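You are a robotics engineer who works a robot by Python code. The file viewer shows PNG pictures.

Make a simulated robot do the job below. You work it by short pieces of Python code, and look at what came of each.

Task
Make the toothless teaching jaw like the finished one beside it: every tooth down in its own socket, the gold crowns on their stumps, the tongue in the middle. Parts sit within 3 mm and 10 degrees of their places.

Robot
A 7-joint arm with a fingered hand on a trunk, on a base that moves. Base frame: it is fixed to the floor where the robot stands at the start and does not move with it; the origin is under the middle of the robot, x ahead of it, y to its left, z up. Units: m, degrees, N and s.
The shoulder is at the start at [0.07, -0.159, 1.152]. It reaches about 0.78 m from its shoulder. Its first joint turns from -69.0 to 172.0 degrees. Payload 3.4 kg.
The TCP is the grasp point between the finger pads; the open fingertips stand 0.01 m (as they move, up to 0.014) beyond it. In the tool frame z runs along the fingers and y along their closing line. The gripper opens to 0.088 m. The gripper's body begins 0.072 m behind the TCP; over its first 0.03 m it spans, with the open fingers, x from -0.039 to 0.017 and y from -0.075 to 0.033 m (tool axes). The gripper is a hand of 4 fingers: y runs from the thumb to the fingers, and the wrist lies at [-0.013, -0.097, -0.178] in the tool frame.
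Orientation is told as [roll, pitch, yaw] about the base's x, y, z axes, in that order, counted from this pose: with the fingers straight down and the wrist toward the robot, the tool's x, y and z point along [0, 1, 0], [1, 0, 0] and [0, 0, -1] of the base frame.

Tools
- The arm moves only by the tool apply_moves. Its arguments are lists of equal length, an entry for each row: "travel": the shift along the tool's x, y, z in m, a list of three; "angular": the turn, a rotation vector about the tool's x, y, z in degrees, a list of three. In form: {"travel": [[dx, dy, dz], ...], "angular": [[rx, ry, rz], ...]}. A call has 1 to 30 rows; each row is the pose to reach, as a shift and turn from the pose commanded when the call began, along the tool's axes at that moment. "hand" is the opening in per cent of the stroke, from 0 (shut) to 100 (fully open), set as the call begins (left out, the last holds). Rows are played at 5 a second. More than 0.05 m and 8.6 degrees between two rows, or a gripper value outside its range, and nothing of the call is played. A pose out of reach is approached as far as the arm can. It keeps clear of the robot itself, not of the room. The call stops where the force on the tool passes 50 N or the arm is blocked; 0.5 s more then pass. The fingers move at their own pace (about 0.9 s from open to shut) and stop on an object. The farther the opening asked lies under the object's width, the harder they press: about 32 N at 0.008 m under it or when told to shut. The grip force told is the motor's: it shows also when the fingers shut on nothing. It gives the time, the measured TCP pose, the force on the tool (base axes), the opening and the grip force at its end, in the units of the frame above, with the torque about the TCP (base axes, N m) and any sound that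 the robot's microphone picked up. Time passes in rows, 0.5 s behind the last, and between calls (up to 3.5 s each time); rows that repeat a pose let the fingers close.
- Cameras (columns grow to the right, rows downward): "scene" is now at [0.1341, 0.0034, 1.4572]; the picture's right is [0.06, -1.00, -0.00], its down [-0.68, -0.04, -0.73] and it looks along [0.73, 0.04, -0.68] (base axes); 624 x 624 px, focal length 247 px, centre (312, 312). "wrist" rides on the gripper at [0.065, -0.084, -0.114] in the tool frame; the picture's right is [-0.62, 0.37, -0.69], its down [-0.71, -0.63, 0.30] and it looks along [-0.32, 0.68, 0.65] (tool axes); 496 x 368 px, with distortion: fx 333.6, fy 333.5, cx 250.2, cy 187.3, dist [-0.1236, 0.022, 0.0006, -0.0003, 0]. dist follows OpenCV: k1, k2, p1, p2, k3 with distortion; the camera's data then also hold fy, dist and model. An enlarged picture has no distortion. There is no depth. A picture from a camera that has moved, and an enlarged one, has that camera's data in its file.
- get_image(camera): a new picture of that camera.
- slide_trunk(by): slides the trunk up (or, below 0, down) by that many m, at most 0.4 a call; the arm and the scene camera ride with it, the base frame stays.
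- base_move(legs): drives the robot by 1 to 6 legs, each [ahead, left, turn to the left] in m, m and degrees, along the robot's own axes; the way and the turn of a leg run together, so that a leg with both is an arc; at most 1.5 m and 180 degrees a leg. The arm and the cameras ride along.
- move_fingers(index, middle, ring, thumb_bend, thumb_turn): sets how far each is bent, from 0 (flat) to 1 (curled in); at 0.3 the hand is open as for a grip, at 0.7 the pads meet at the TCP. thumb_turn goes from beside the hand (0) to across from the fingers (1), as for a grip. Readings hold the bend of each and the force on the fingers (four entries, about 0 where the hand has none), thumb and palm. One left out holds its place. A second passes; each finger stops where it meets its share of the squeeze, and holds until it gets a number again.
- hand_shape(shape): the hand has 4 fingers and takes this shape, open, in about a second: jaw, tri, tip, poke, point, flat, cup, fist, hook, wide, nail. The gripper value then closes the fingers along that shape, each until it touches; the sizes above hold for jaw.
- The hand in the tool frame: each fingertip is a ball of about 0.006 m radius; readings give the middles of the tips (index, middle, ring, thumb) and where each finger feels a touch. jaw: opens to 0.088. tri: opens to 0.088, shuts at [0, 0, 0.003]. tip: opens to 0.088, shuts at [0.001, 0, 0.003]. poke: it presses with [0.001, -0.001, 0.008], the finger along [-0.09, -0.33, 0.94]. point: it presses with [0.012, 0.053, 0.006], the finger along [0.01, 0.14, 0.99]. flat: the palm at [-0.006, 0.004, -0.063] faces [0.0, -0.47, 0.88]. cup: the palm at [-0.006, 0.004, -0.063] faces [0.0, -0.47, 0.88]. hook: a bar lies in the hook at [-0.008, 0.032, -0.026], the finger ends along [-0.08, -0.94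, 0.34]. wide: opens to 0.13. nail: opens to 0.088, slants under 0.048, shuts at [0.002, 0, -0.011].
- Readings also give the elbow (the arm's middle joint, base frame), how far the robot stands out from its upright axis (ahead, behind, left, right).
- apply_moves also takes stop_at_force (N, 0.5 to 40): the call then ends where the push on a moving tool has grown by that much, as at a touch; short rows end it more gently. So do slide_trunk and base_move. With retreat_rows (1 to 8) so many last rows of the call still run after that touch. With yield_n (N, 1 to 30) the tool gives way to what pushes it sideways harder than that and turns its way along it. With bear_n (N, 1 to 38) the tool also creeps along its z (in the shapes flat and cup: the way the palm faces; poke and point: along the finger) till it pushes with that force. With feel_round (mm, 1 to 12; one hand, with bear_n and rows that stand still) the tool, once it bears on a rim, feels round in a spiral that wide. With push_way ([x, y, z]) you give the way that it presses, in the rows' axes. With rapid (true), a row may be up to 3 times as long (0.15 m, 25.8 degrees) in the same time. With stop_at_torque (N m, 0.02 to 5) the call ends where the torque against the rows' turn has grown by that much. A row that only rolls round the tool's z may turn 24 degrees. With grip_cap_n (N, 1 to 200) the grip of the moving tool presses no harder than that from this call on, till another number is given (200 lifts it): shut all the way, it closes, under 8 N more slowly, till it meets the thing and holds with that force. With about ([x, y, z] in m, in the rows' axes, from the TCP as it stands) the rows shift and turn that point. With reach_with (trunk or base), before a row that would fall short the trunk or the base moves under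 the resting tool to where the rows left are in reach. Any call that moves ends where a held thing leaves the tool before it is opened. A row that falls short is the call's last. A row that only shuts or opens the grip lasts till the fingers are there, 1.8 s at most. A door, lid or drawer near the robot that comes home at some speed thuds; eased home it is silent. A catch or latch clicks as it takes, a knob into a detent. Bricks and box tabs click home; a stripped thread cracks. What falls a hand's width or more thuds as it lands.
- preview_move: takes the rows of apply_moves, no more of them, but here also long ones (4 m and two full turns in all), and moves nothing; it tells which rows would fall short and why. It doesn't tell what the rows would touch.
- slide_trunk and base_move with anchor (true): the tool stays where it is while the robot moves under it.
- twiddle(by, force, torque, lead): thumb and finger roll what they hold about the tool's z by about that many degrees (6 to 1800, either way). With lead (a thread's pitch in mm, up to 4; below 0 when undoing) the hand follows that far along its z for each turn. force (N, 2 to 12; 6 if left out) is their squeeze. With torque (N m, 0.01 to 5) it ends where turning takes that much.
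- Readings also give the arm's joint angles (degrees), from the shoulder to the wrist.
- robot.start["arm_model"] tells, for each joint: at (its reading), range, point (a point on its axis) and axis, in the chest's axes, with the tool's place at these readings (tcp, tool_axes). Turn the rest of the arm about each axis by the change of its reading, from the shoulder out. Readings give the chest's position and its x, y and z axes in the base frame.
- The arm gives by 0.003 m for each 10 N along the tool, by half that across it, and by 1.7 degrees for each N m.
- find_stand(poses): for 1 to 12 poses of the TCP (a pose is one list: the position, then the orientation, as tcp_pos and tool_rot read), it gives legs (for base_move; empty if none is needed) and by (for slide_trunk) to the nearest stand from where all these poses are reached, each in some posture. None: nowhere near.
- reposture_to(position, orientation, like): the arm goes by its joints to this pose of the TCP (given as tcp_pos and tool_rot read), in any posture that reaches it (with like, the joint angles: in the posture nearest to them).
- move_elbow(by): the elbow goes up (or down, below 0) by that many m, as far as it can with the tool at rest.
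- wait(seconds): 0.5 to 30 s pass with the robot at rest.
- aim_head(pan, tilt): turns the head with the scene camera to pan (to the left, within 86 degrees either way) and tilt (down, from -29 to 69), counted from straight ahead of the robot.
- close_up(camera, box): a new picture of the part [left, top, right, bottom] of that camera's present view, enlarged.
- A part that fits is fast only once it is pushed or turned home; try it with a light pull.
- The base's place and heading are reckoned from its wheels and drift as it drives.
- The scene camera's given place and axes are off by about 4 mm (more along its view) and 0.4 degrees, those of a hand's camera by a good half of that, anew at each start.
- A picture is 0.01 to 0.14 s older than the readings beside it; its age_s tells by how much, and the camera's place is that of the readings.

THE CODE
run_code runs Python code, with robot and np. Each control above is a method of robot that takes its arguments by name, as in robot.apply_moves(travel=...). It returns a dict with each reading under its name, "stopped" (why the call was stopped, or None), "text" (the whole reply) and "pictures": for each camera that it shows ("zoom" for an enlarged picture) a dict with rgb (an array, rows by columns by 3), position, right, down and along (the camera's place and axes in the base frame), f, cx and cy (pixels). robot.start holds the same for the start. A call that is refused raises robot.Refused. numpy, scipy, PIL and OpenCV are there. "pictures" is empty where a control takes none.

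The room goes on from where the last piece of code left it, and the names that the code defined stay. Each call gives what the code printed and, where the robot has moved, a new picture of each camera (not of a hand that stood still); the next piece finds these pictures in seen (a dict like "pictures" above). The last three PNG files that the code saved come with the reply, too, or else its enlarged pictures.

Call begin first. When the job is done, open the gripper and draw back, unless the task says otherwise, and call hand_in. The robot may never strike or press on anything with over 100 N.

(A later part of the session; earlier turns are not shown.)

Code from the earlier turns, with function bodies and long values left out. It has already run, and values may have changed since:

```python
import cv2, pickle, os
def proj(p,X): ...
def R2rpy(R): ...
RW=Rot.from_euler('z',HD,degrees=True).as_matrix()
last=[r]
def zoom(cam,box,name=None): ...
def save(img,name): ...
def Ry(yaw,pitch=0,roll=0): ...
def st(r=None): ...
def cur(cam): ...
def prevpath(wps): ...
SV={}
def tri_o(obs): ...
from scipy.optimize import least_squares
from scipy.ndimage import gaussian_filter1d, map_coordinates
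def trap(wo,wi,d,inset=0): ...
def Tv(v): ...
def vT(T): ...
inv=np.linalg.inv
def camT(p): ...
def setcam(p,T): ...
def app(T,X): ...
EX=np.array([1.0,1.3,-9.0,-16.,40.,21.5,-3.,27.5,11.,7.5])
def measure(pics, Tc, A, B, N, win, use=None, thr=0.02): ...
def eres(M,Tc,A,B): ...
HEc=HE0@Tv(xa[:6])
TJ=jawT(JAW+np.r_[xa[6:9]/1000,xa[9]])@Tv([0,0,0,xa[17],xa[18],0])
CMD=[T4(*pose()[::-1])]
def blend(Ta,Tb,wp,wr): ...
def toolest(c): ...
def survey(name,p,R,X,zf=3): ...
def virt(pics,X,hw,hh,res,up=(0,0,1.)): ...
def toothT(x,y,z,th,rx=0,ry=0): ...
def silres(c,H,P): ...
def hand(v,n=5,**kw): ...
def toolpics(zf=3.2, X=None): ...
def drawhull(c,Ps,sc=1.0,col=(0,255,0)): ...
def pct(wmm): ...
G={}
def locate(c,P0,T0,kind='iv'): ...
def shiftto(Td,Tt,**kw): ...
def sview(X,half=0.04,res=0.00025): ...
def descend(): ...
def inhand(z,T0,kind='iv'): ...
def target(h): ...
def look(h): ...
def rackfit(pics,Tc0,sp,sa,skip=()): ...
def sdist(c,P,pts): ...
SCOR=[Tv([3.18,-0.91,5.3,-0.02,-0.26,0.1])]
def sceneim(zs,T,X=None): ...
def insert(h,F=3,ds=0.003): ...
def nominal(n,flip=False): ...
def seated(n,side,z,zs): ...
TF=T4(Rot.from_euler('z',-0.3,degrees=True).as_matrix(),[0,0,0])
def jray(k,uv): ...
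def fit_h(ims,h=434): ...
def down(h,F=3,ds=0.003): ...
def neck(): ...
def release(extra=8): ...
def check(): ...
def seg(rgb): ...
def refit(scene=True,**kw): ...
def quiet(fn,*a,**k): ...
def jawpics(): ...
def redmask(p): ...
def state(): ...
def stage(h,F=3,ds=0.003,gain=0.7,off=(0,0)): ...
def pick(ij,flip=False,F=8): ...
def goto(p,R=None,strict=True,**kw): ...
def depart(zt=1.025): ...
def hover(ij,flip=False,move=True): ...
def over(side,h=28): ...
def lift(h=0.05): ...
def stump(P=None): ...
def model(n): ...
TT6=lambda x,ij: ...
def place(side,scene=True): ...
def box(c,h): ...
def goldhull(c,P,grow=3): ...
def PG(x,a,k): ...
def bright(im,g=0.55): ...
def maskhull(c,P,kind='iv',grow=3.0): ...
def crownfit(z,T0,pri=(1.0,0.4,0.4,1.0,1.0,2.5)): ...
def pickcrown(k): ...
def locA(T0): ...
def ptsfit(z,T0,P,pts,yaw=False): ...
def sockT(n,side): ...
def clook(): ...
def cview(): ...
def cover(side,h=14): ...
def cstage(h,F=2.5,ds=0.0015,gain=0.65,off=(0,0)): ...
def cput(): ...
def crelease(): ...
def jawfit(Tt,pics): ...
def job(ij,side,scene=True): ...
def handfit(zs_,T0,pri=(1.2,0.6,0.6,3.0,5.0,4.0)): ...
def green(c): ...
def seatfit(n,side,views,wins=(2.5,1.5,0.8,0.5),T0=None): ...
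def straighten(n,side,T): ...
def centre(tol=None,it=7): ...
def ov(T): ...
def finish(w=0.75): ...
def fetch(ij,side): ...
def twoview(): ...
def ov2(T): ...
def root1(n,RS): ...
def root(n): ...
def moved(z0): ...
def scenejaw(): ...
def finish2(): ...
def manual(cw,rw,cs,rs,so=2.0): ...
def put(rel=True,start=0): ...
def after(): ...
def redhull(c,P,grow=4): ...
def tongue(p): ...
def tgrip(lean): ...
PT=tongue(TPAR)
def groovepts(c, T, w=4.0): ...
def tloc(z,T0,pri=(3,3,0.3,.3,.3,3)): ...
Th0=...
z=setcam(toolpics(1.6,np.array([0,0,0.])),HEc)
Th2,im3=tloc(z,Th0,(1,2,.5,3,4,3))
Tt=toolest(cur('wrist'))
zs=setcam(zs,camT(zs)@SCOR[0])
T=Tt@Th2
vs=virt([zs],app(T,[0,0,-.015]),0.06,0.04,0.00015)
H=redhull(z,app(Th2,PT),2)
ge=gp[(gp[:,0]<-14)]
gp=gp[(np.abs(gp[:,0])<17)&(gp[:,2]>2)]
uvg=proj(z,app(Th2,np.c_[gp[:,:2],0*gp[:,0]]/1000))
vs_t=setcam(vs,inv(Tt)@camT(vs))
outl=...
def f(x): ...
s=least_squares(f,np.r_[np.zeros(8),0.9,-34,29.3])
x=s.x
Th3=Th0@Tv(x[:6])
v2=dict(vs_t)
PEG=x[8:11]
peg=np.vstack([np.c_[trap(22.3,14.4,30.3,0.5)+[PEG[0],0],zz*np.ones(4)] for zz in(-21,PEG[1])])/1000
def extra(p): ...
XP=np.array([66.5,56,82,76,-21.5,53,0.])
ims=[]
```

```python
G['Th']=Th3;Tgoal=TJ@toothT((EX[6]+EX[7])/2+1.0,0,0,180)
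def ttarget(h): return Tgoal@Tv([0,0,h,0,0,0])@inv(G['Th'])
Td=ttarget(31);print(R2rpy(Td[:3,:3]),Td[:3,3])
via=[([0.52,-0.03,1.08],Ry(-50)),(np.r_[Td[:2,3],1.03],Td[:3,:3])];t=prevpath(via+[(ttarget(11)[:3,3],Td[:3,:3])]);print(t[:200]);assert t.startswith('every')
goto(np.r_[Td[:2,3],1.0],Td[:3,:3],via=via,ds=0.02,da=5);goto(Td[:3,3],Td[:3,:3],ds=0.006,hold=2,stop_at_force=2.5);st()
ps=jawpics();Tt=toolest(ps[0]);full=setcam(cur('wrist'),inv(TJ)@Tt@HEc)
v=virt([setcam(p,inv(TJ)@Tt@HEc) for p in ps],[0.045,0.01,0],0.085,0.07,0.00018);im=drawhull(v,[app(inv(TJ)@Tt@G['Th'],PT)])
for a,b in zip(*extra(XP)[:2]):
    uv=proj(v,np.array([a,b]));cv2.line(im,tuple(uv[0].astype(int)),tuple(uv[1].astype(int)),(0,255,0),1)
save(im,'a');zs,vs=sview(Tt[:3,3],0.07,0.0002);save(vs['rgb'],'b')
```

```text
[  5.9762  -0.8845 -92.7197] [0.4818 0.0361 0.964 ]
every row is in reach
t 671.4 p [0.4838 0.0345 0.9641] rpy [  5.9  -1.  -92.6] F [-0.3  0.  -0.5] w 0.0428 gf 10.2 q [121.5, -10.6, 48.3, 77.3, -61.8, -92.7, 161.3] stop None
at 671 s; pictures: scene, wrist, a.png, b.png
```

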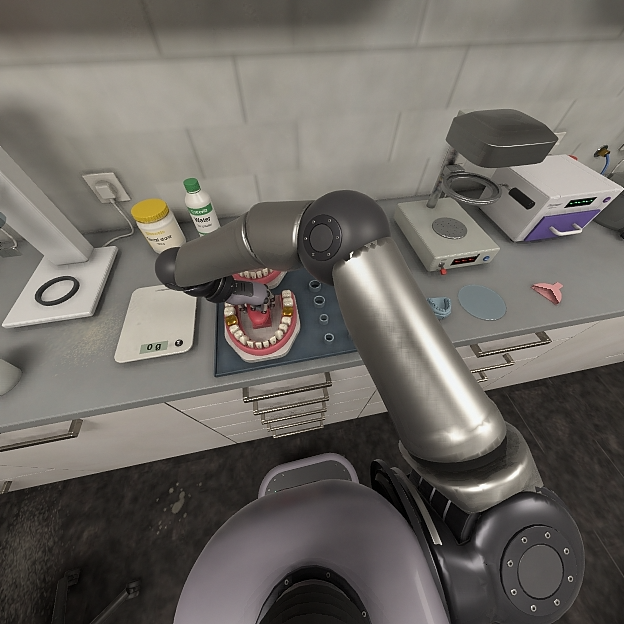

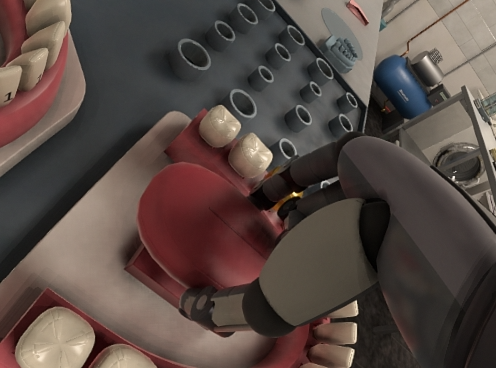

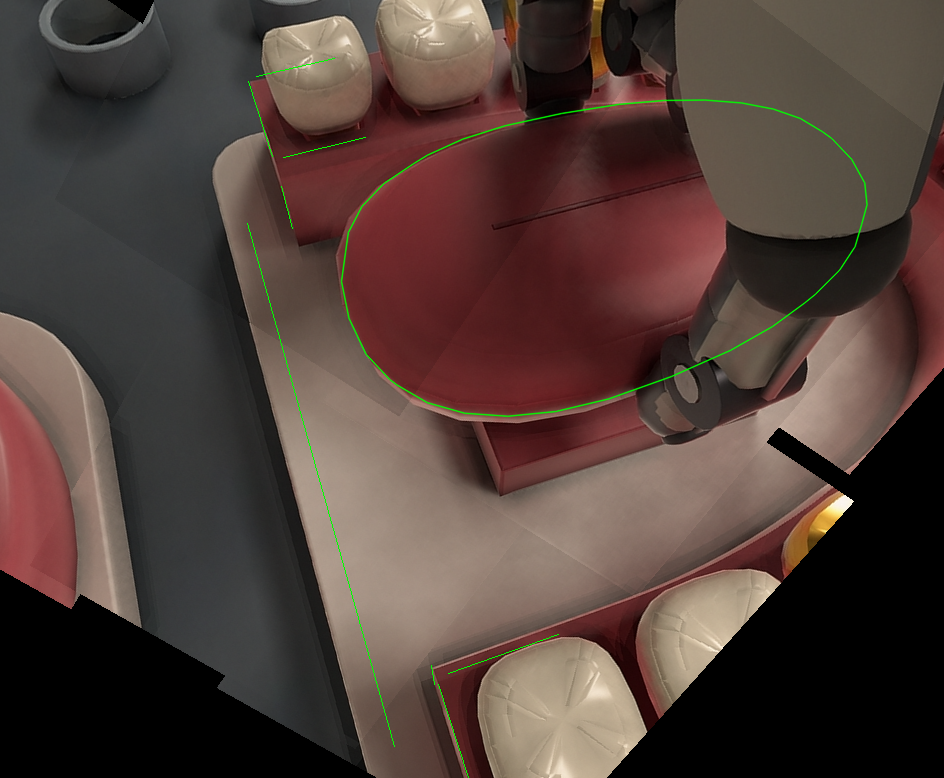

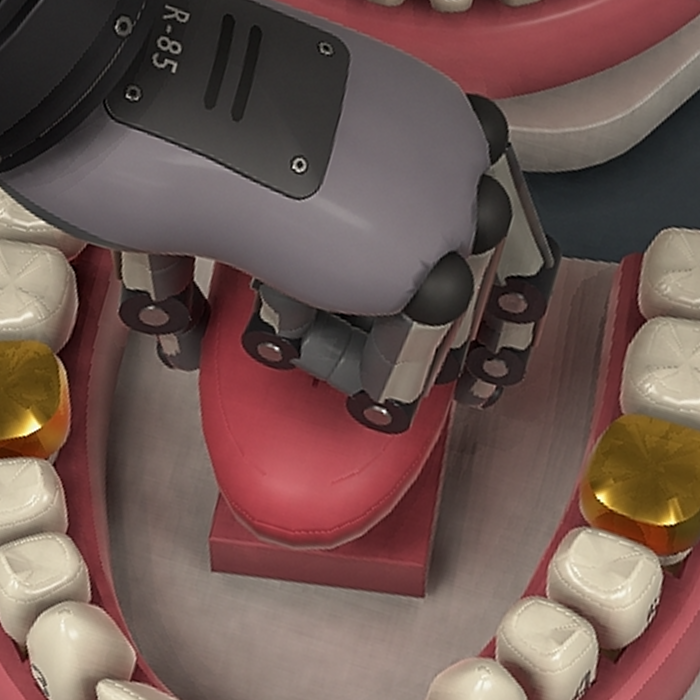

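```python
zb,bx0,bx1,bh=EX[2:6]
TA=np.array([[bx1-1,bh,zb],[bx1-12,bh,zb],[bx1,bh-.5,zb],[66.3,-57,0],[66.3,57,0],[bx1,bh,zb-1]])/1000
TB=np.array([[bx1-12,bh,zb],[bx1-23,bh,zb],[bx1,bh-7,zb],[66.3,-80,0],[66.3,70,0],[bx1,bh,zb-10]])/1000
TNn=np.array([[0,0,1.]]*5+[[.5,.5,.7]])
def treg():
    ps=[zoom('wrist',[90,225,200,307]),zoom('wrist',[130,85,240,167]),zoom('wrist',[0,265,139,368])];Tt=toolest(ps[0]);Tc=inv(TJ)@Tt@HEc
    for w in(1.8,1.0,0.5):
        M=measure(ps,Tc,TA,TB,TNn,w)
        def f(v):
            T=Tc@Tv(v);e=eres(M,T,TA,TB)/0.15;e=np.sign(e)*np.sqrt(np.log1p((e*0.4/w)**2))*w/0.4
            return np.r_[e,vT(inv(Tt)@TJ@T@inv(HEc))/[.7,.7,.5,.1,.1,.1]]
        Tc=Tc@Tv(least_squares(f,np.zeros(6)).x)
    e=eres(M,Tc,TA,TB);T=TJ@Tc@inv(HEc);G['Tt']=T
    v=virt([setcam(p,Tc) for p in ps],[bx1/1000-.008,bh/1000,zb/1000],0.022,0.016,0.0001);im=bright(v['rgb'],.7)
    for a,b in zip(TA,TB):
        uv=(proj(v,np.array([a,b]))*16).astype(int);cv2.line(im,tuple(uv[0]),tuple(uv[1]),(0,255,0),1,cv2.LINE_AA,4)
    S_=inv(Tgoal)@T@G['Th'];pg=app(S_,[[PEG[0]/1000,0,PEG[1]/1000]])[0]*1000-[1.0,0,zb];r=last[0];F=Tgoal[:3,:3].T@RW.T@np.array(r.get('mean force',r['wrist_force']))
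    print('reg n',len(e),'inl',int((np.abs(e)<.15).sum()),'corr',((T-Tt)[:3,3]*1000).round(1),'| peg',pg.round(2),'top %.1f'%(S_[2,3]*1000),'rot',vT(S_)[3:].round(1),'F',F.round(1),'STOP' if r['stopped'] else '');return pg,F,im
def groove_now():
    zz=setcam(toolpics(3,np.array([0.005,0,-0.01])),HEc);gp=groovepts(zz,G['Th'],2.5);m=(np.abs(gp[:,0]+4)<14)&(gp[:,2]>1.5);c=np.polyfit(gp[m,0],gp[m,1],1)
    xs=np.arange(-26,-14,0.1);uv=proj(zz,app(G['Th'],np.c_[xs,np.polyval(c,xs),0*xs]/1000));uo=proj(zz,app(G['Th'],np.c_[xs,np.polyval(c,xs)+1.5,0*xs]/1000));g=zz['rgb'][...,0].astype(float)
    d=gaussian_filter1d(map_coordinates(g,uo.T[::-1],order=1)-map_coordinates(g,uv.T[::-1],order=1),2);xe=xs[np.argmax(d>0.5*np.median(d[-30:]))]
    print('groove: y0 %.2f yaw %.2f end %.2f'%(c[1],np.degrees(c[0]),xe));return c[1],np.degrees(c[0]),xe
pg,F,im=treg();groove_now();save(im,'a')
```

```text
reg n 12 inl 9 corr [-0.3 -0.5  0.4] | peg [-0.49  1.21  8.56] top 30.9 rot [ 0.1 -0.1  0.2] F [-0.3 -0.1 -1.1] 
groove: y0 -0.99 yaw -0.87 end -21.10
at 671 s; pictures: a.png
```

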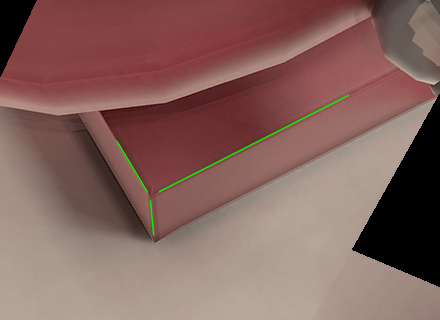

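```python
G['Th']=G['Th']@Tv([-0.15,-0.99,0,0,0,-0.87]);HB=zb-PEG[1]
def tstage(hp,gain=0.65,F=2.0,ds=0.001,off=(0,0)):
    Td=ttarget(HB+hp);Tt=G['Tt'];Td[:2,3]=Tt[:2,3]+gain*(Td[:2,3]-Tt[:2,3]);Td[:3,3]+=Tgoal[:3,:3]@np.r_[off,0]/1000;Td[:3,:3]=blend(Tt,Td,0,0.7)[:3,:3]
    shiftto(Td,Tt,ds=ds,hold=3,stop_at_force=F);return treg()
treg();pg,F,im=tstage(3.0,0.9,ds=0.002);groove_now()
for k in range(5):
    if np.abs(pg[:2]).max()<0.3 and pg[2]<2.6: break
    pg,F,im=tstage(1.8)
groove_now();pg,F,im=tstage(-3,0.3);groove_now()
```

```text
reg n 12 inl 9 corr [-0.3 -0.5  0.4] | peg [-0.64  0.21  8.56] top 30.9 rot [ 0.1 -0.1 -0.7] F [-0.3 -0.1 -1.1] 
reg n 12 inl 9 corr [-0.3 -0.3  0.2] | peg [ 0.72 -0.84  2.81] top 25.2 rot [-0.3 -0.  -0.1] F [ 0.1 -0.1 -0.6] 
groove: y0 0.00 yaw -0.08 end -20.90
reg n 12 inl 9 corr [-0.  -0.2  0.1] | peg [-0.35 -0.33  2.34] top 24.7 rot [ 0.2  0.3 -0.1] F [ 0.  -0.  -0.5] 
reg n 12 inl 9 corr [ 0.4 -0.8  0.2] | peg [0.45 0.8  1.09] top 23.4 rot [ 0.1 -0.3 -0.1] F [-0.   0.3 -0.9] 
reg n 12 inl 9 corr [-0.3 -0.7  0.2] | peg [-0.02 -0.52  2.47] top 24.8 rot [-0.3  0.3 -0.1] F [-0.  -0.1 -0.8] 
reg n 12 inl 9 corr [ 0.1 -0.7  0.2] | peg [-0.48  0.26  1.59] top 23.9 rot [ 0.2  0.2 -0.1] F [ 0.1  0.2 -0.6] 
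reg n 12 inl 9 corr [-0.3 -0.5  0.4] | peg [ 0.8  -0.34  2.7 ] top 25.0 rot [ 0.1 -0.4 -0.2] F [-0.   0.3 -0.8] 
groove: y0 0.08 yaw -0.46 end -21.30
reg n 11 inl 10 corr [-0.1  0.7 -0.3] | peg [ 0.14 -1.7  -3.4 ] top 18.9 rot [0.2 0.  0.4] F [0.1 1.3 0.5] 
groove: y0 0.96 yaw 0.08 end -21.10
at 680 s; pictures: scene, wrist, 2010_zoom.png, 2011_zoom.png, 2012_zoom.png
```

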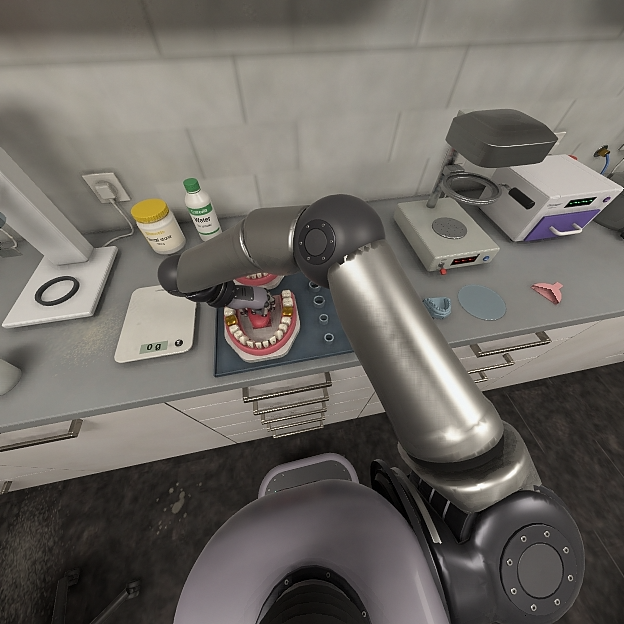

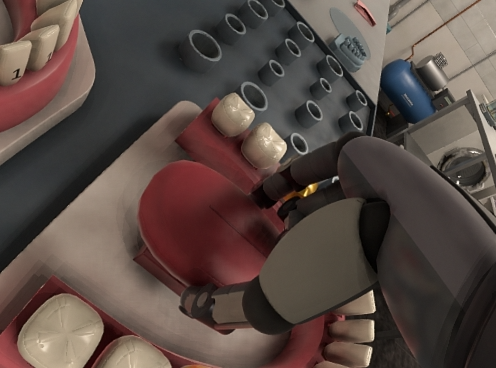

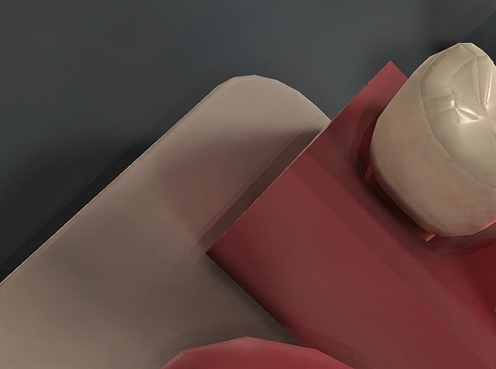

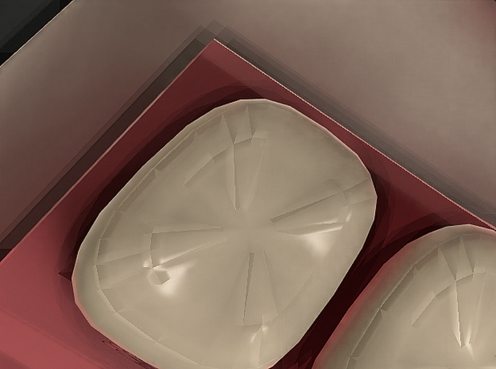

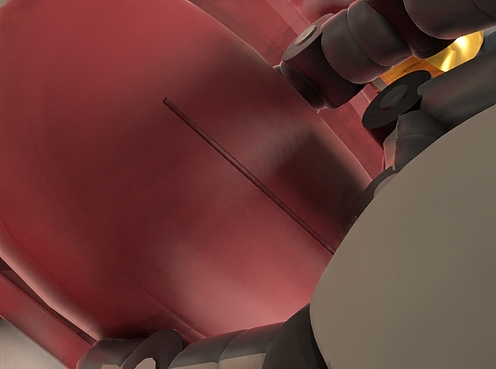

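```python
pg,F,im=tstage(-7.5,0.55,F=2.5);groove_now()
pg,F,im=tstage(-12.5,0.4,F=3);groove_now();print(last[0].get('touch'),last[0]['finger forces'])
zs,vs=sview(G['Tt'][:3,3],0.07,0.00025);save(vs['rgb'],'a')
```

```text
reg n 11 inl 9 corr [-0.5 -0.4  0.3] | peg [ 0.47  0.53 -8.25] top 14.1 rot [-0.3  0.  -0.1] F [-0.1  0.1 -0.5] 
groove: y0 0.65 yaw 0.56 end -21.30
reg n 10 inl 7 corr [-0.4 -0.1  0.3] | peg [ -0.05   0.29 -11.43] top 10.9 rot [-0.2  0.  -0.2] F [ 0.9 -0.3 -0.3] 
groove: y0 0.69 yaw 1.46 end -21.50
[[0.0013, 0.0218, 0.002], None, None, [0.0008, -0.0258, 0.0011]] [9.5, 0.0, 0.1, 0.0, 9.6, 0.0]
at 684 s; pictures: scene, wrist, a.png
```

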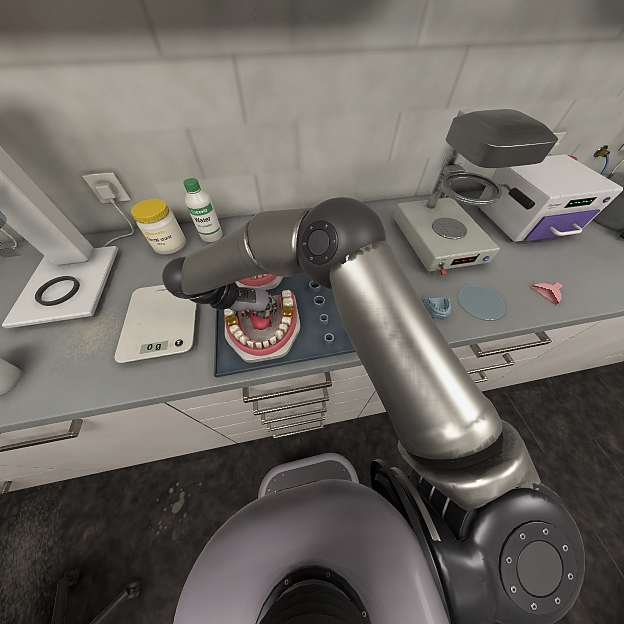

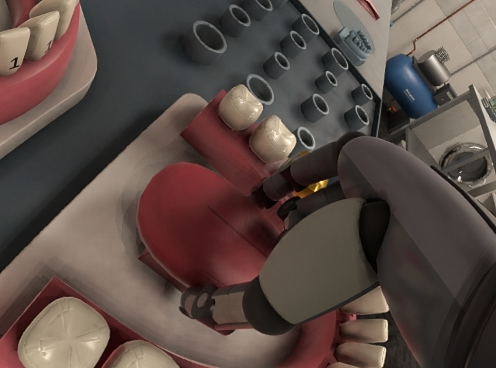

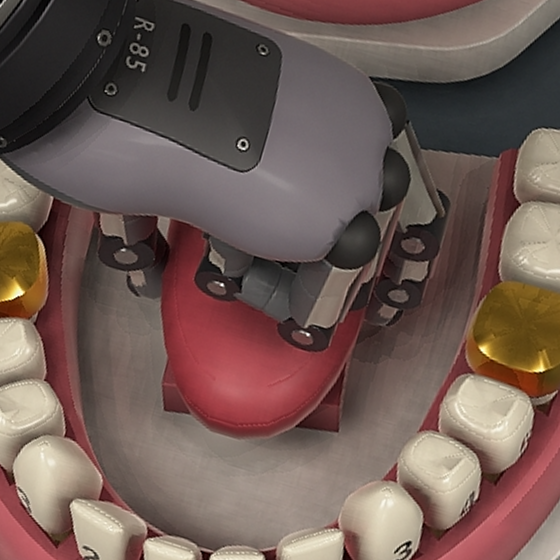

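```python
print(CMD[0])
st()
```

```text
[[ 0.9941 -0.0322  0.1031  0.4819]
 [-0.0304 -0.9994 -0.0188  0.0347]
 [ 0.1037  0.0156 -0.9945  0.9431]
 [ 0.      0.      0.      1.    ]]
t 683.8 p [0.4819 0.0347 0.9438] rpy [  6.   -0.6 -92.1] F [-0.5 -0.6 -0.4] w 0.0433 gf 10.0 q [119.3, -10.7, 47.5, 78.0, -63.3, -90.4, 162.6] stop None
at 684 s; pictures: none, as the robot has not moved
```

```python
r=last[0]
print(r['text'])
for w in (48,54,60):
    r=hand(pct(w),n=4);st()
    print({k:v for k,v in r.items() if 'finger' in k or 'tip' in k or 'touch' in k})
```

```text
t: 683.8
tcp_pos: [0.6751, 0.2976, 0.9438]
tool_rot: [6.0, -0.6, -67.1]
wrist_force: [-0.2, -0.8, -0.4]
mean force: [-0.97, -0.07, -0.32]
moment: [0.02, -0.03, 0.02]
grip_width: 0.0433
grip_force: 10.0
shape: tip
bend: [0.51, 1.0, 1.0, 0.5, 1.0]
finger forces: [9.5, 0.0, 0.1, 0.0, 9.6, 0.0]
fingertips: [[0.0001, 0.0257, 0.0026], [-0.0074, -0.002, -0.0486], [-0.0211, -0.004, -0.055], [-0.0003, -0.0303, 0.0025]]
touch: [[0.0013, 0.0218, 0.002], -, -, [0.0008, -0.0258, 0.0011]]
joint angles: [119.3, -10.7, 47.5, 78.0, -63.3, -90.4, 162.6]
elbow: [0.5785, 0.1211, 1.2604]
joints allow a turn about the tool's z of: [30.0, -260.0]
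trunk travel left (down, up): [-0.766, 0.074]
robot x, y, heading: [0.2529, 0.0625, 25.1]
stands out: [0.554, 0.258, 0.265, 0.258]
chest position: [0.2563, 0.0646, 1.1439]
chest axes: [[0.9057, 0.4238, -0.0006], [-0.4238, 0.9057, 0.0002], [0.0007, 0.0001, 1.0]]
head pan, tilt: [-11.9, 55.0]
t 685.0 p [0.4812 0.0355 0.9429] rpy [  6.   -0.6 -92.1] F [-0.9 -0.2 -0.5] w 0.0485 gf 0.0 q [119.3, -10.7, 47.5, 78.1, -63.3, -90.3, 162.7] stop None
{'finger forces': [0.1, 0.0, 0.0, 0.0, 0.1, 0.1], 'fingertips': [[0.0013, 0.0291, 0.003], [-0.0074, -0.002, -0.0486], [-0.0211, -0.004, -0.055], [-0.001, -0.0323, 0.0029]]}
t 686.2 p [0.4812 0.0356 0.943 ] rpy [  6.   -0.6 -92.1] F [-0.4  0.7  0.4] w 0.054 gf 0.1 q [119.3, -10.7, 47.5, 78.1, -63.3, -90.3, 162.7] stop None
{'finger forces': [0.1, 0.1, 0.0, 0.0, 0.0, 0.1], 'fingertips': [[-0.0001, 0.0332, 0.0031], [-0.0066, -0.0028, -0.0402], [-0.0209, -0.0055, -0.0471], [0.0002, -0.0339, 0.0034]]}
t 687.4 p [0.4812 0.0356 0.943 ] rpy [  6.   -0.6 -92.1] F [-0.3  0.3 -0.5] w 0.0597 gf 0.0 q [119.3, -10.7, 47.5, 78.1, -63.3, -90.3, 162.7] stop None
{'finger forces': [0.0, 0.0, 0.0, 0.0, 0.1, 0.0], 'fingertips': [[-0.0002, 0.0362, 0.0032], [-0.0066, -0.0028, -0.0402], [-0.0209, -0.0055, -0.0471], [-0.0004, -0.0369, 0.0034]]}
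at 687 s; pictures: scene, wrist
```

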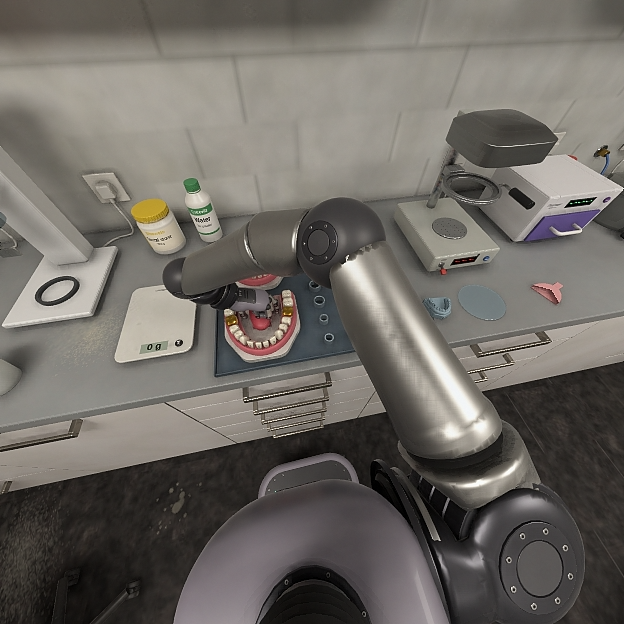

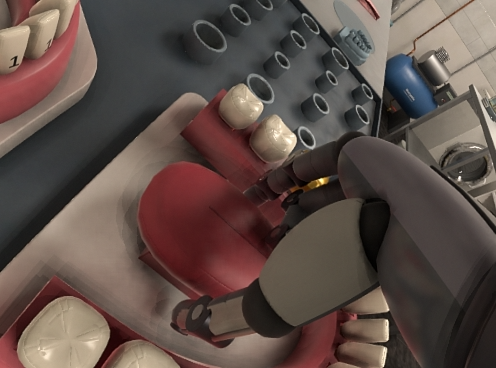

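```python
C=CMD[0].copy()
try:
    print(prevpath([(C[:3,3]+[0,0,0.05],C[:3,:3])]))
except Exception as e: print(e)
```

```text
every row is in reach
at 687 s; pictures: scene, wrist
```

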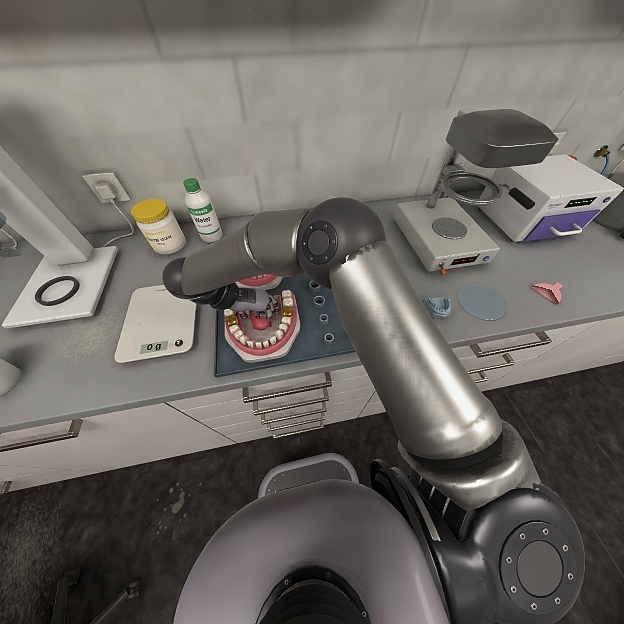

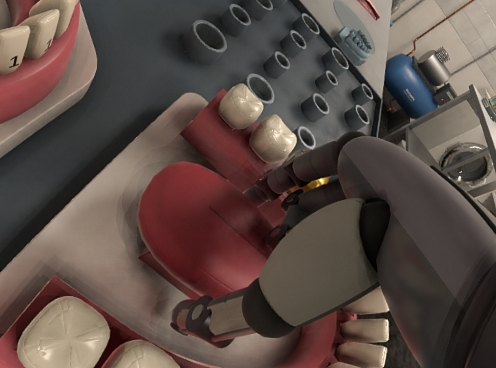

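```python
C=CMD[0].copy()
r=goto(C[:3,3]+[0,0,0.05],C[:3,:3],ds=0.005,stop_at_force=3,strict=False);st()
print(r['finger forces'])
print(prevpath([(np.array([0.47,0.02,1.04]),Ry(-65)),(np.array([0.43,-0.15,1.08]),Ry(20))]))
```

```text
t 690.1 p [0.4801 0.0342 0.9941] rpy [  6.   -0.5 -92.1] F [ 0.   0.5 -0.6] w 0.0597 gf 0.0 q [125.2, -9.1, 50.2, 78.2, -60.5, -94.8, 159.5] stop None
[0.1, 0.0, 0.1, 0.0, 0.0, 0.1]
every row is in reach
at 690 s; pictures: scene, wrist
```

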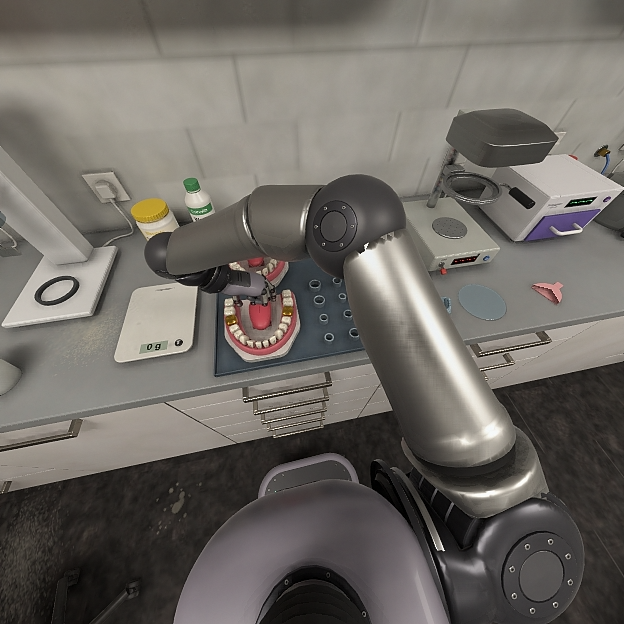

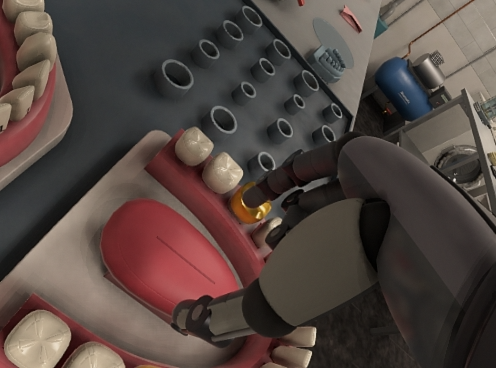

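```python
r=goto(np.array([0.43,-0.15,1.08]),Ry(20),via=[(np.array([0.47,0.02,1.04]),Ry(-65))]);st()
c=cur('scene')
u,v=proj(c,TJ[:3,3])[0];u2,v2=proj(c,(TF@TJ)[:3,3])[0]
print(u,v,u2,v2)
z1=zoom('scene',[u-52,v-52,u+52,v+52]);z2=zoom('scene',[u2-52,v2-52,u2+52,v2+52])
save(z1['rgb'],'a');save(z2['rgb'],'b')
```

```text
t 693.7 p [ 0.4299 -0.1504  1.0796] rpy [-0.  -0.2 20. ] F [-0.2 -0.  -0.9] w 0.0597 gf 0.0 q [152.6, 69.2, 46.9, 129.8, -86.8, -60.6, 38.6] stop None
261.3177755574553 318.1705747168319 255.8116099924644 258.1770393183282
at 694 s; pictures: scene, wrist, a.png, b.png
```

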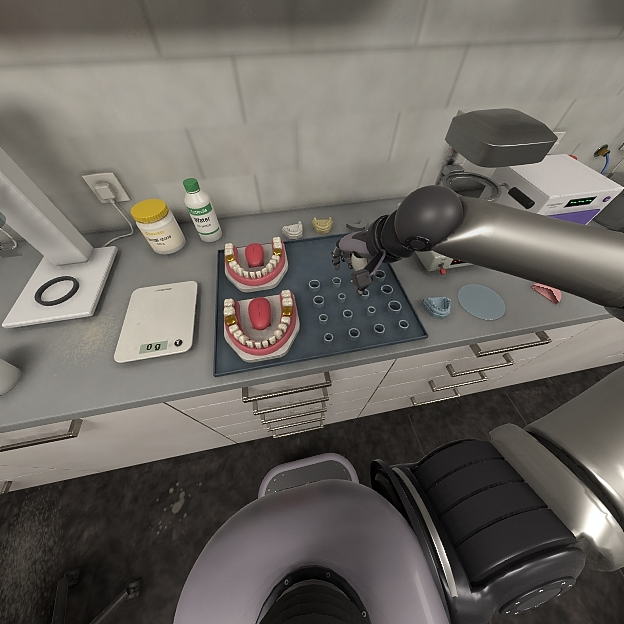

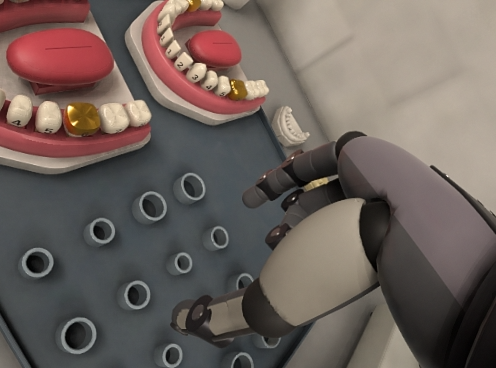

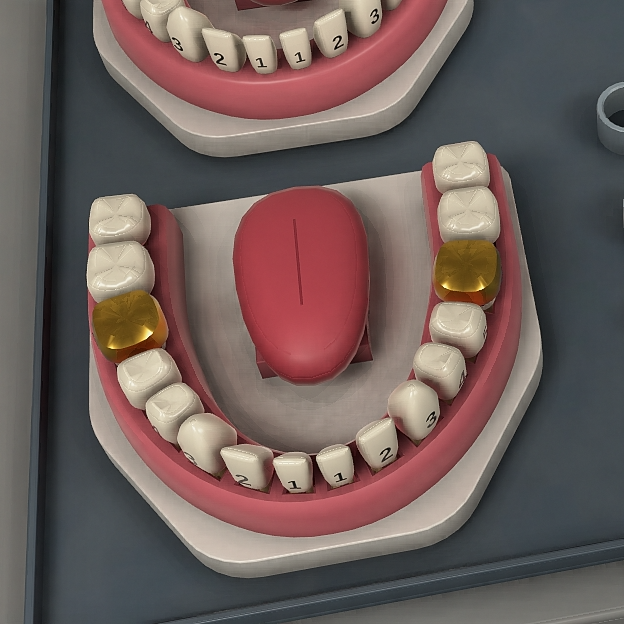

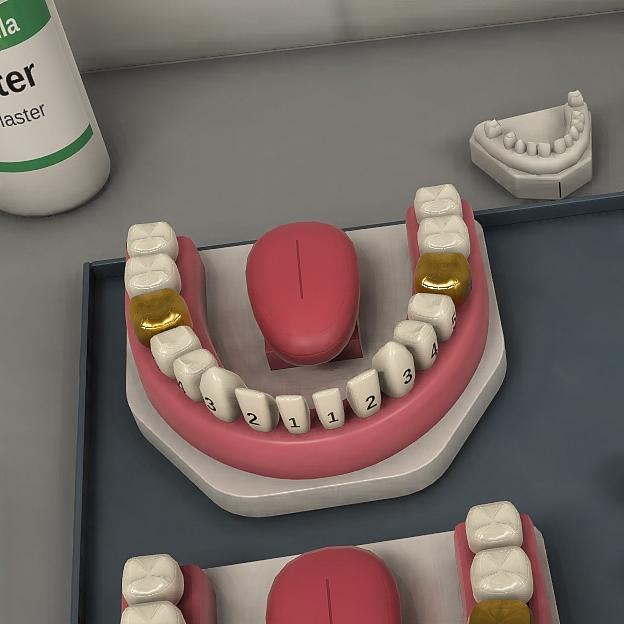

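```python
print(list(SV.keys()))
for k in ('f-45','f0','f45'):
    Td=np.linalg.inv(TF)@SV[k]['Tt']
    print(k,Td[:3,3],R2rpy(Td[:3,:3]).round(1),len(SV[k]['pics']), prevpath([(Td[:3,3],Td[:3,:3])]))
```

```text
['j0', 'j45', 'j90', 'j130', 'k100', 'k65', 'k20', 'k-20', 'k-55', 'k-85', 't0', 'ttop', 't60', 't120', 't-20', 't-70', 'f-45', 'f0', 'f45', 'm45', 'g30', 'g-10', 'g-55']
f-45 [0.379  0.0612 1.059 ] [ -0.1  -0.  -44.5] 6 every row is in reach
f0 [ 0.3917 -0.0114  1.0603] [-0.  -0.1  0.3] 8 every row is in reach
f45 [ 0.4498 -0.0527  1.0598] [ 0.4  0.1 45.1] 6 every row is in reach
at 694 s; pictures: scene, wrist
```

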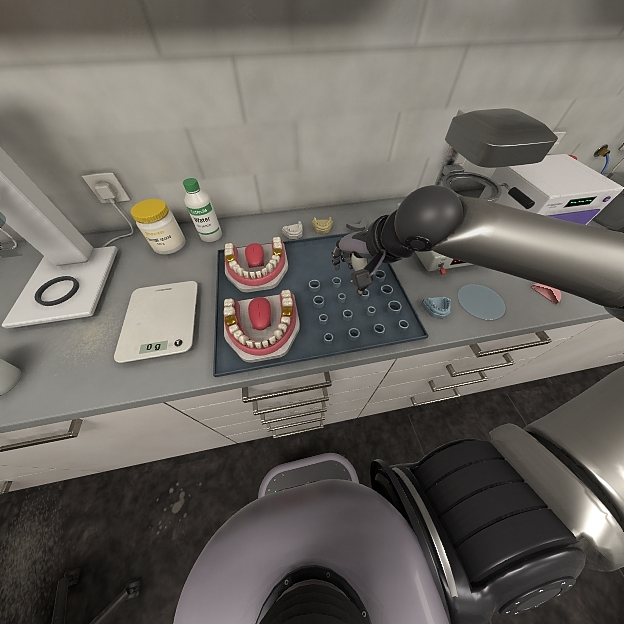

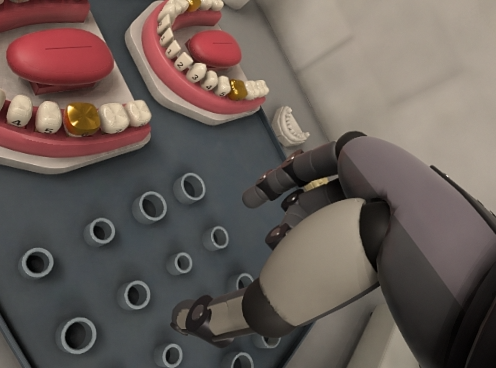

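```python
Xbox=app(TJ,np.array([[x,y,z] for x in(-0.085,0.085) for y in(-0.09,0.09) for z in(0,0.02)]))
def cmpview(k):
    Td=np.linalg.inv(TF)@SV[k]['Tt']
    s=survey('end'+k,Td[:3,3],Td[:3,:3],Xbox)
    a=virt(s['pics'],TJ[:3,3],0.11,0.085,0.00022)
    b=virt(SV[k]['pics'],(TF@TJ)[:3,3],0.11,0.085,0.00022)
    save(a['rgb'].astype(np.uint8),'a');save(b['rgb'].astype(np.uint8),'b')
    return a,b
A45,B45=cmpview('f45')
```

```text
t 695.3 p [ 0.449  -0.0522  1.0602] rpy [ 0.2 -0.2 45.1] F [0.6 0.3 0.6] w 0.0597 gf 0.0 q [137.6, 51.8, 54.7, 121.3, -75.2, -44.6, 18.8] stop None
at 695 s; pictures: scene, wrist, a.png, b.png
```

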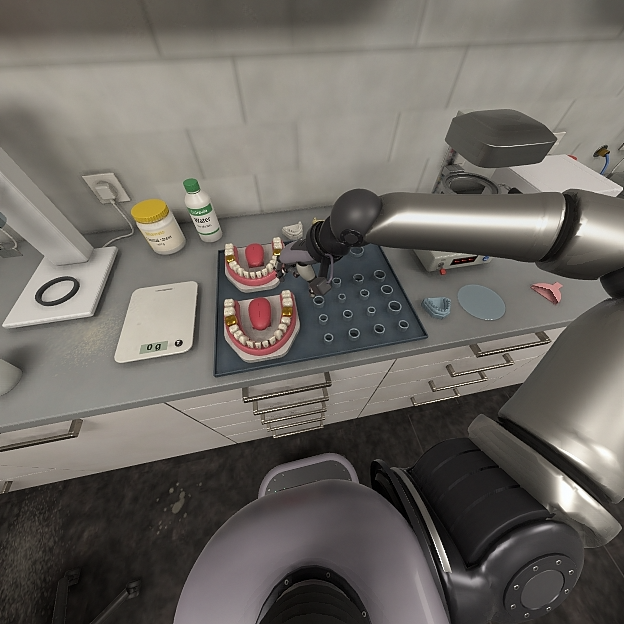

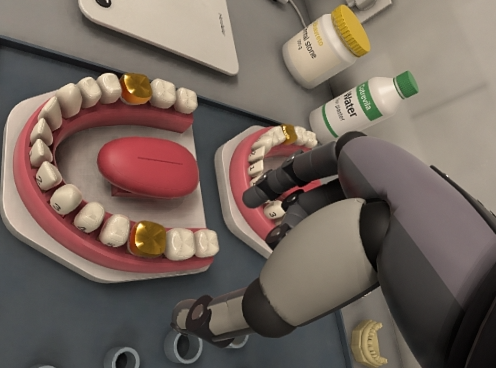

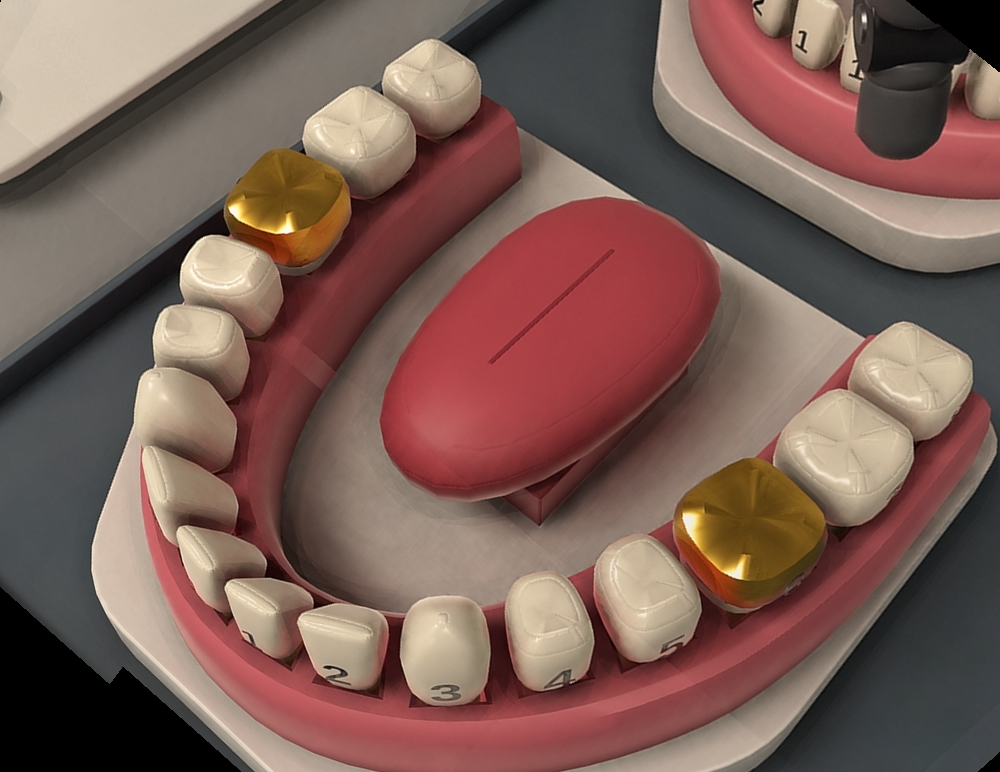

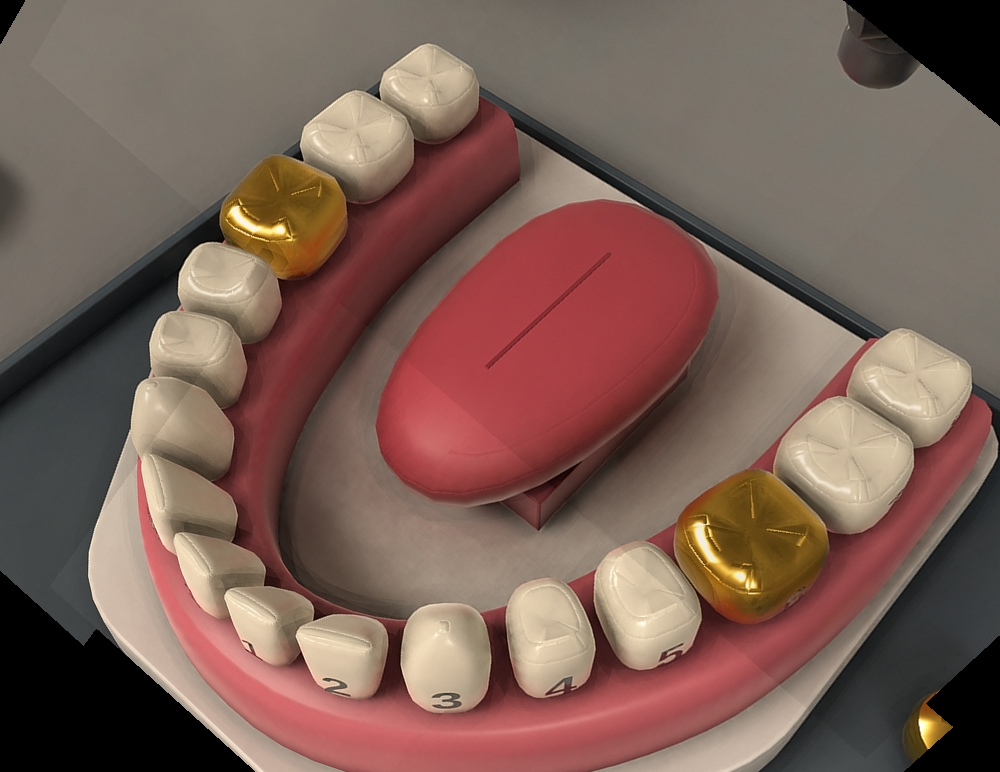

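```python
A0,B0=cmpview('f0')
```

```text
t 697.9 p [ 0.3926 -0.0113  1.0599] rpy [ 0.1 -0.5  0.2] F [ 0.2  0.5 -0.1] w 0.0597 gf 0.1 q [151.7, 29.8, 54.4, 134.3, -90.0, -59.3, 97.7] stop None
at 698 s; pictures: scene, wrist, a.png, b.png
```

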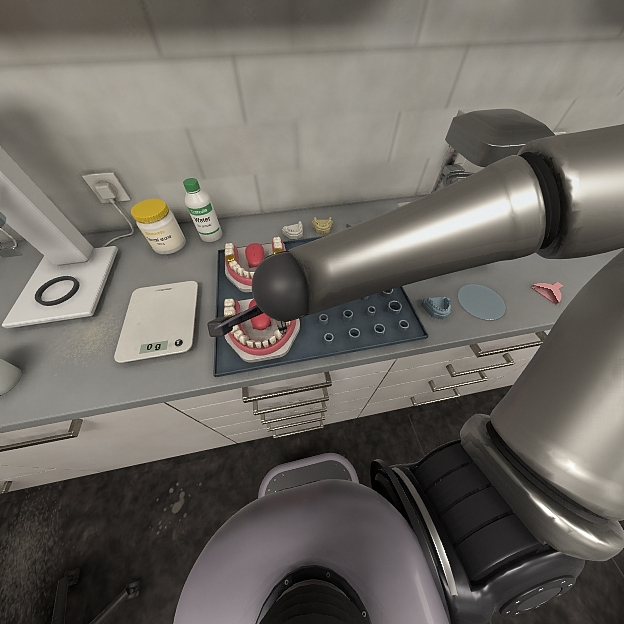

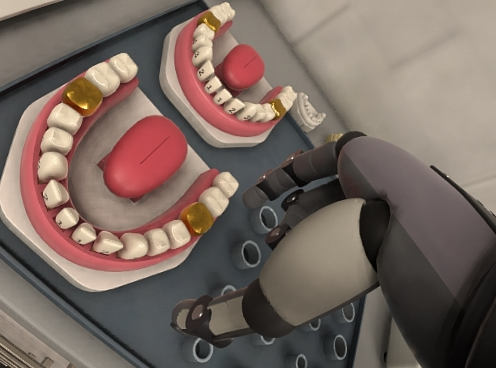

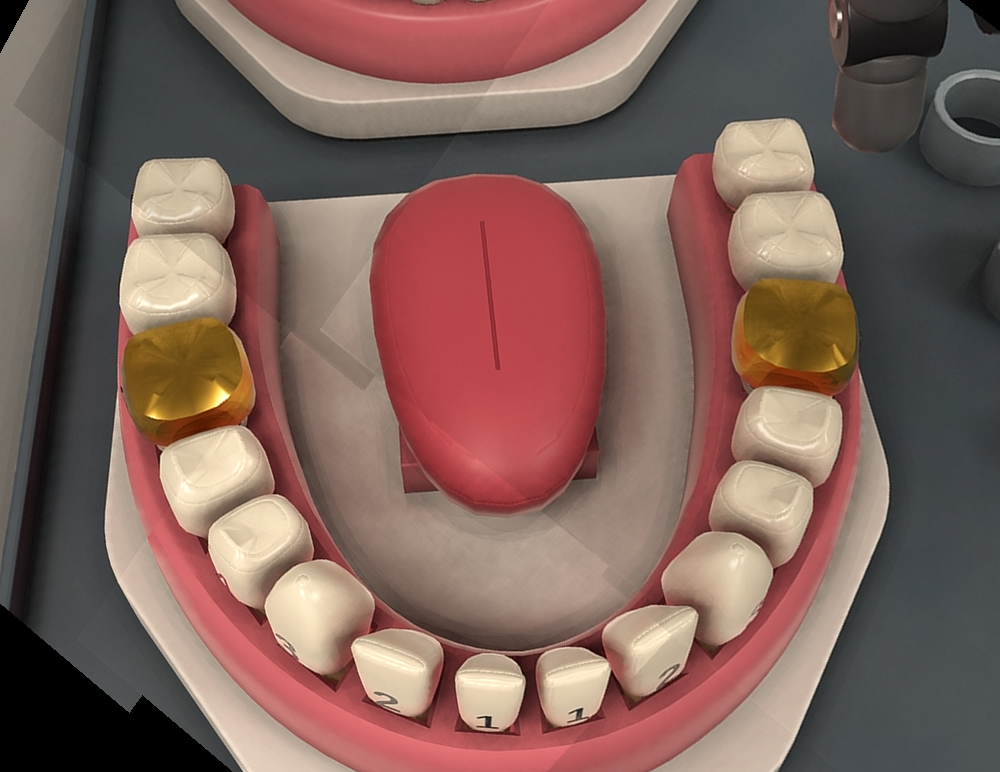

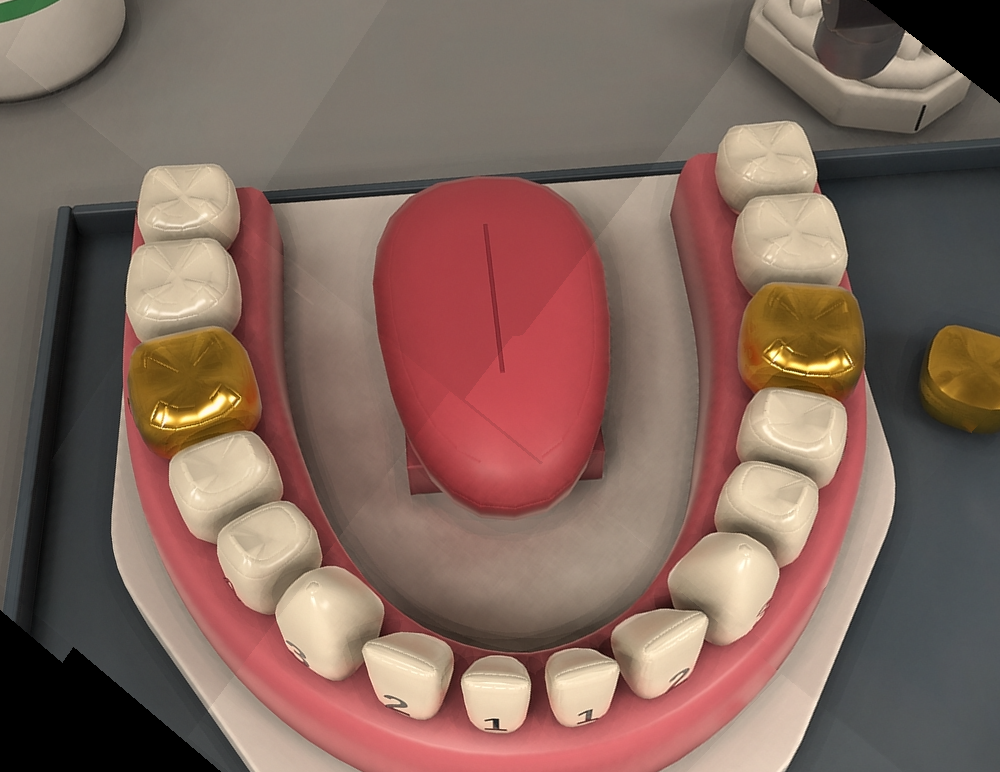

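```python
Am,Bm=cmpview('f-45')
```

```text
t 700.5 p [0.3792 0.061  1.0579] rpy [  0.    0.  -44.3] F [0.8 0.7 0.4] w 0.0597 gf 0.1 q [149.2, -1.1, 61.7, 110.9, -63.4, -80.1, 133.3] stop None
at 701 s; pictures: scene, wrist, a.png, b.png
```

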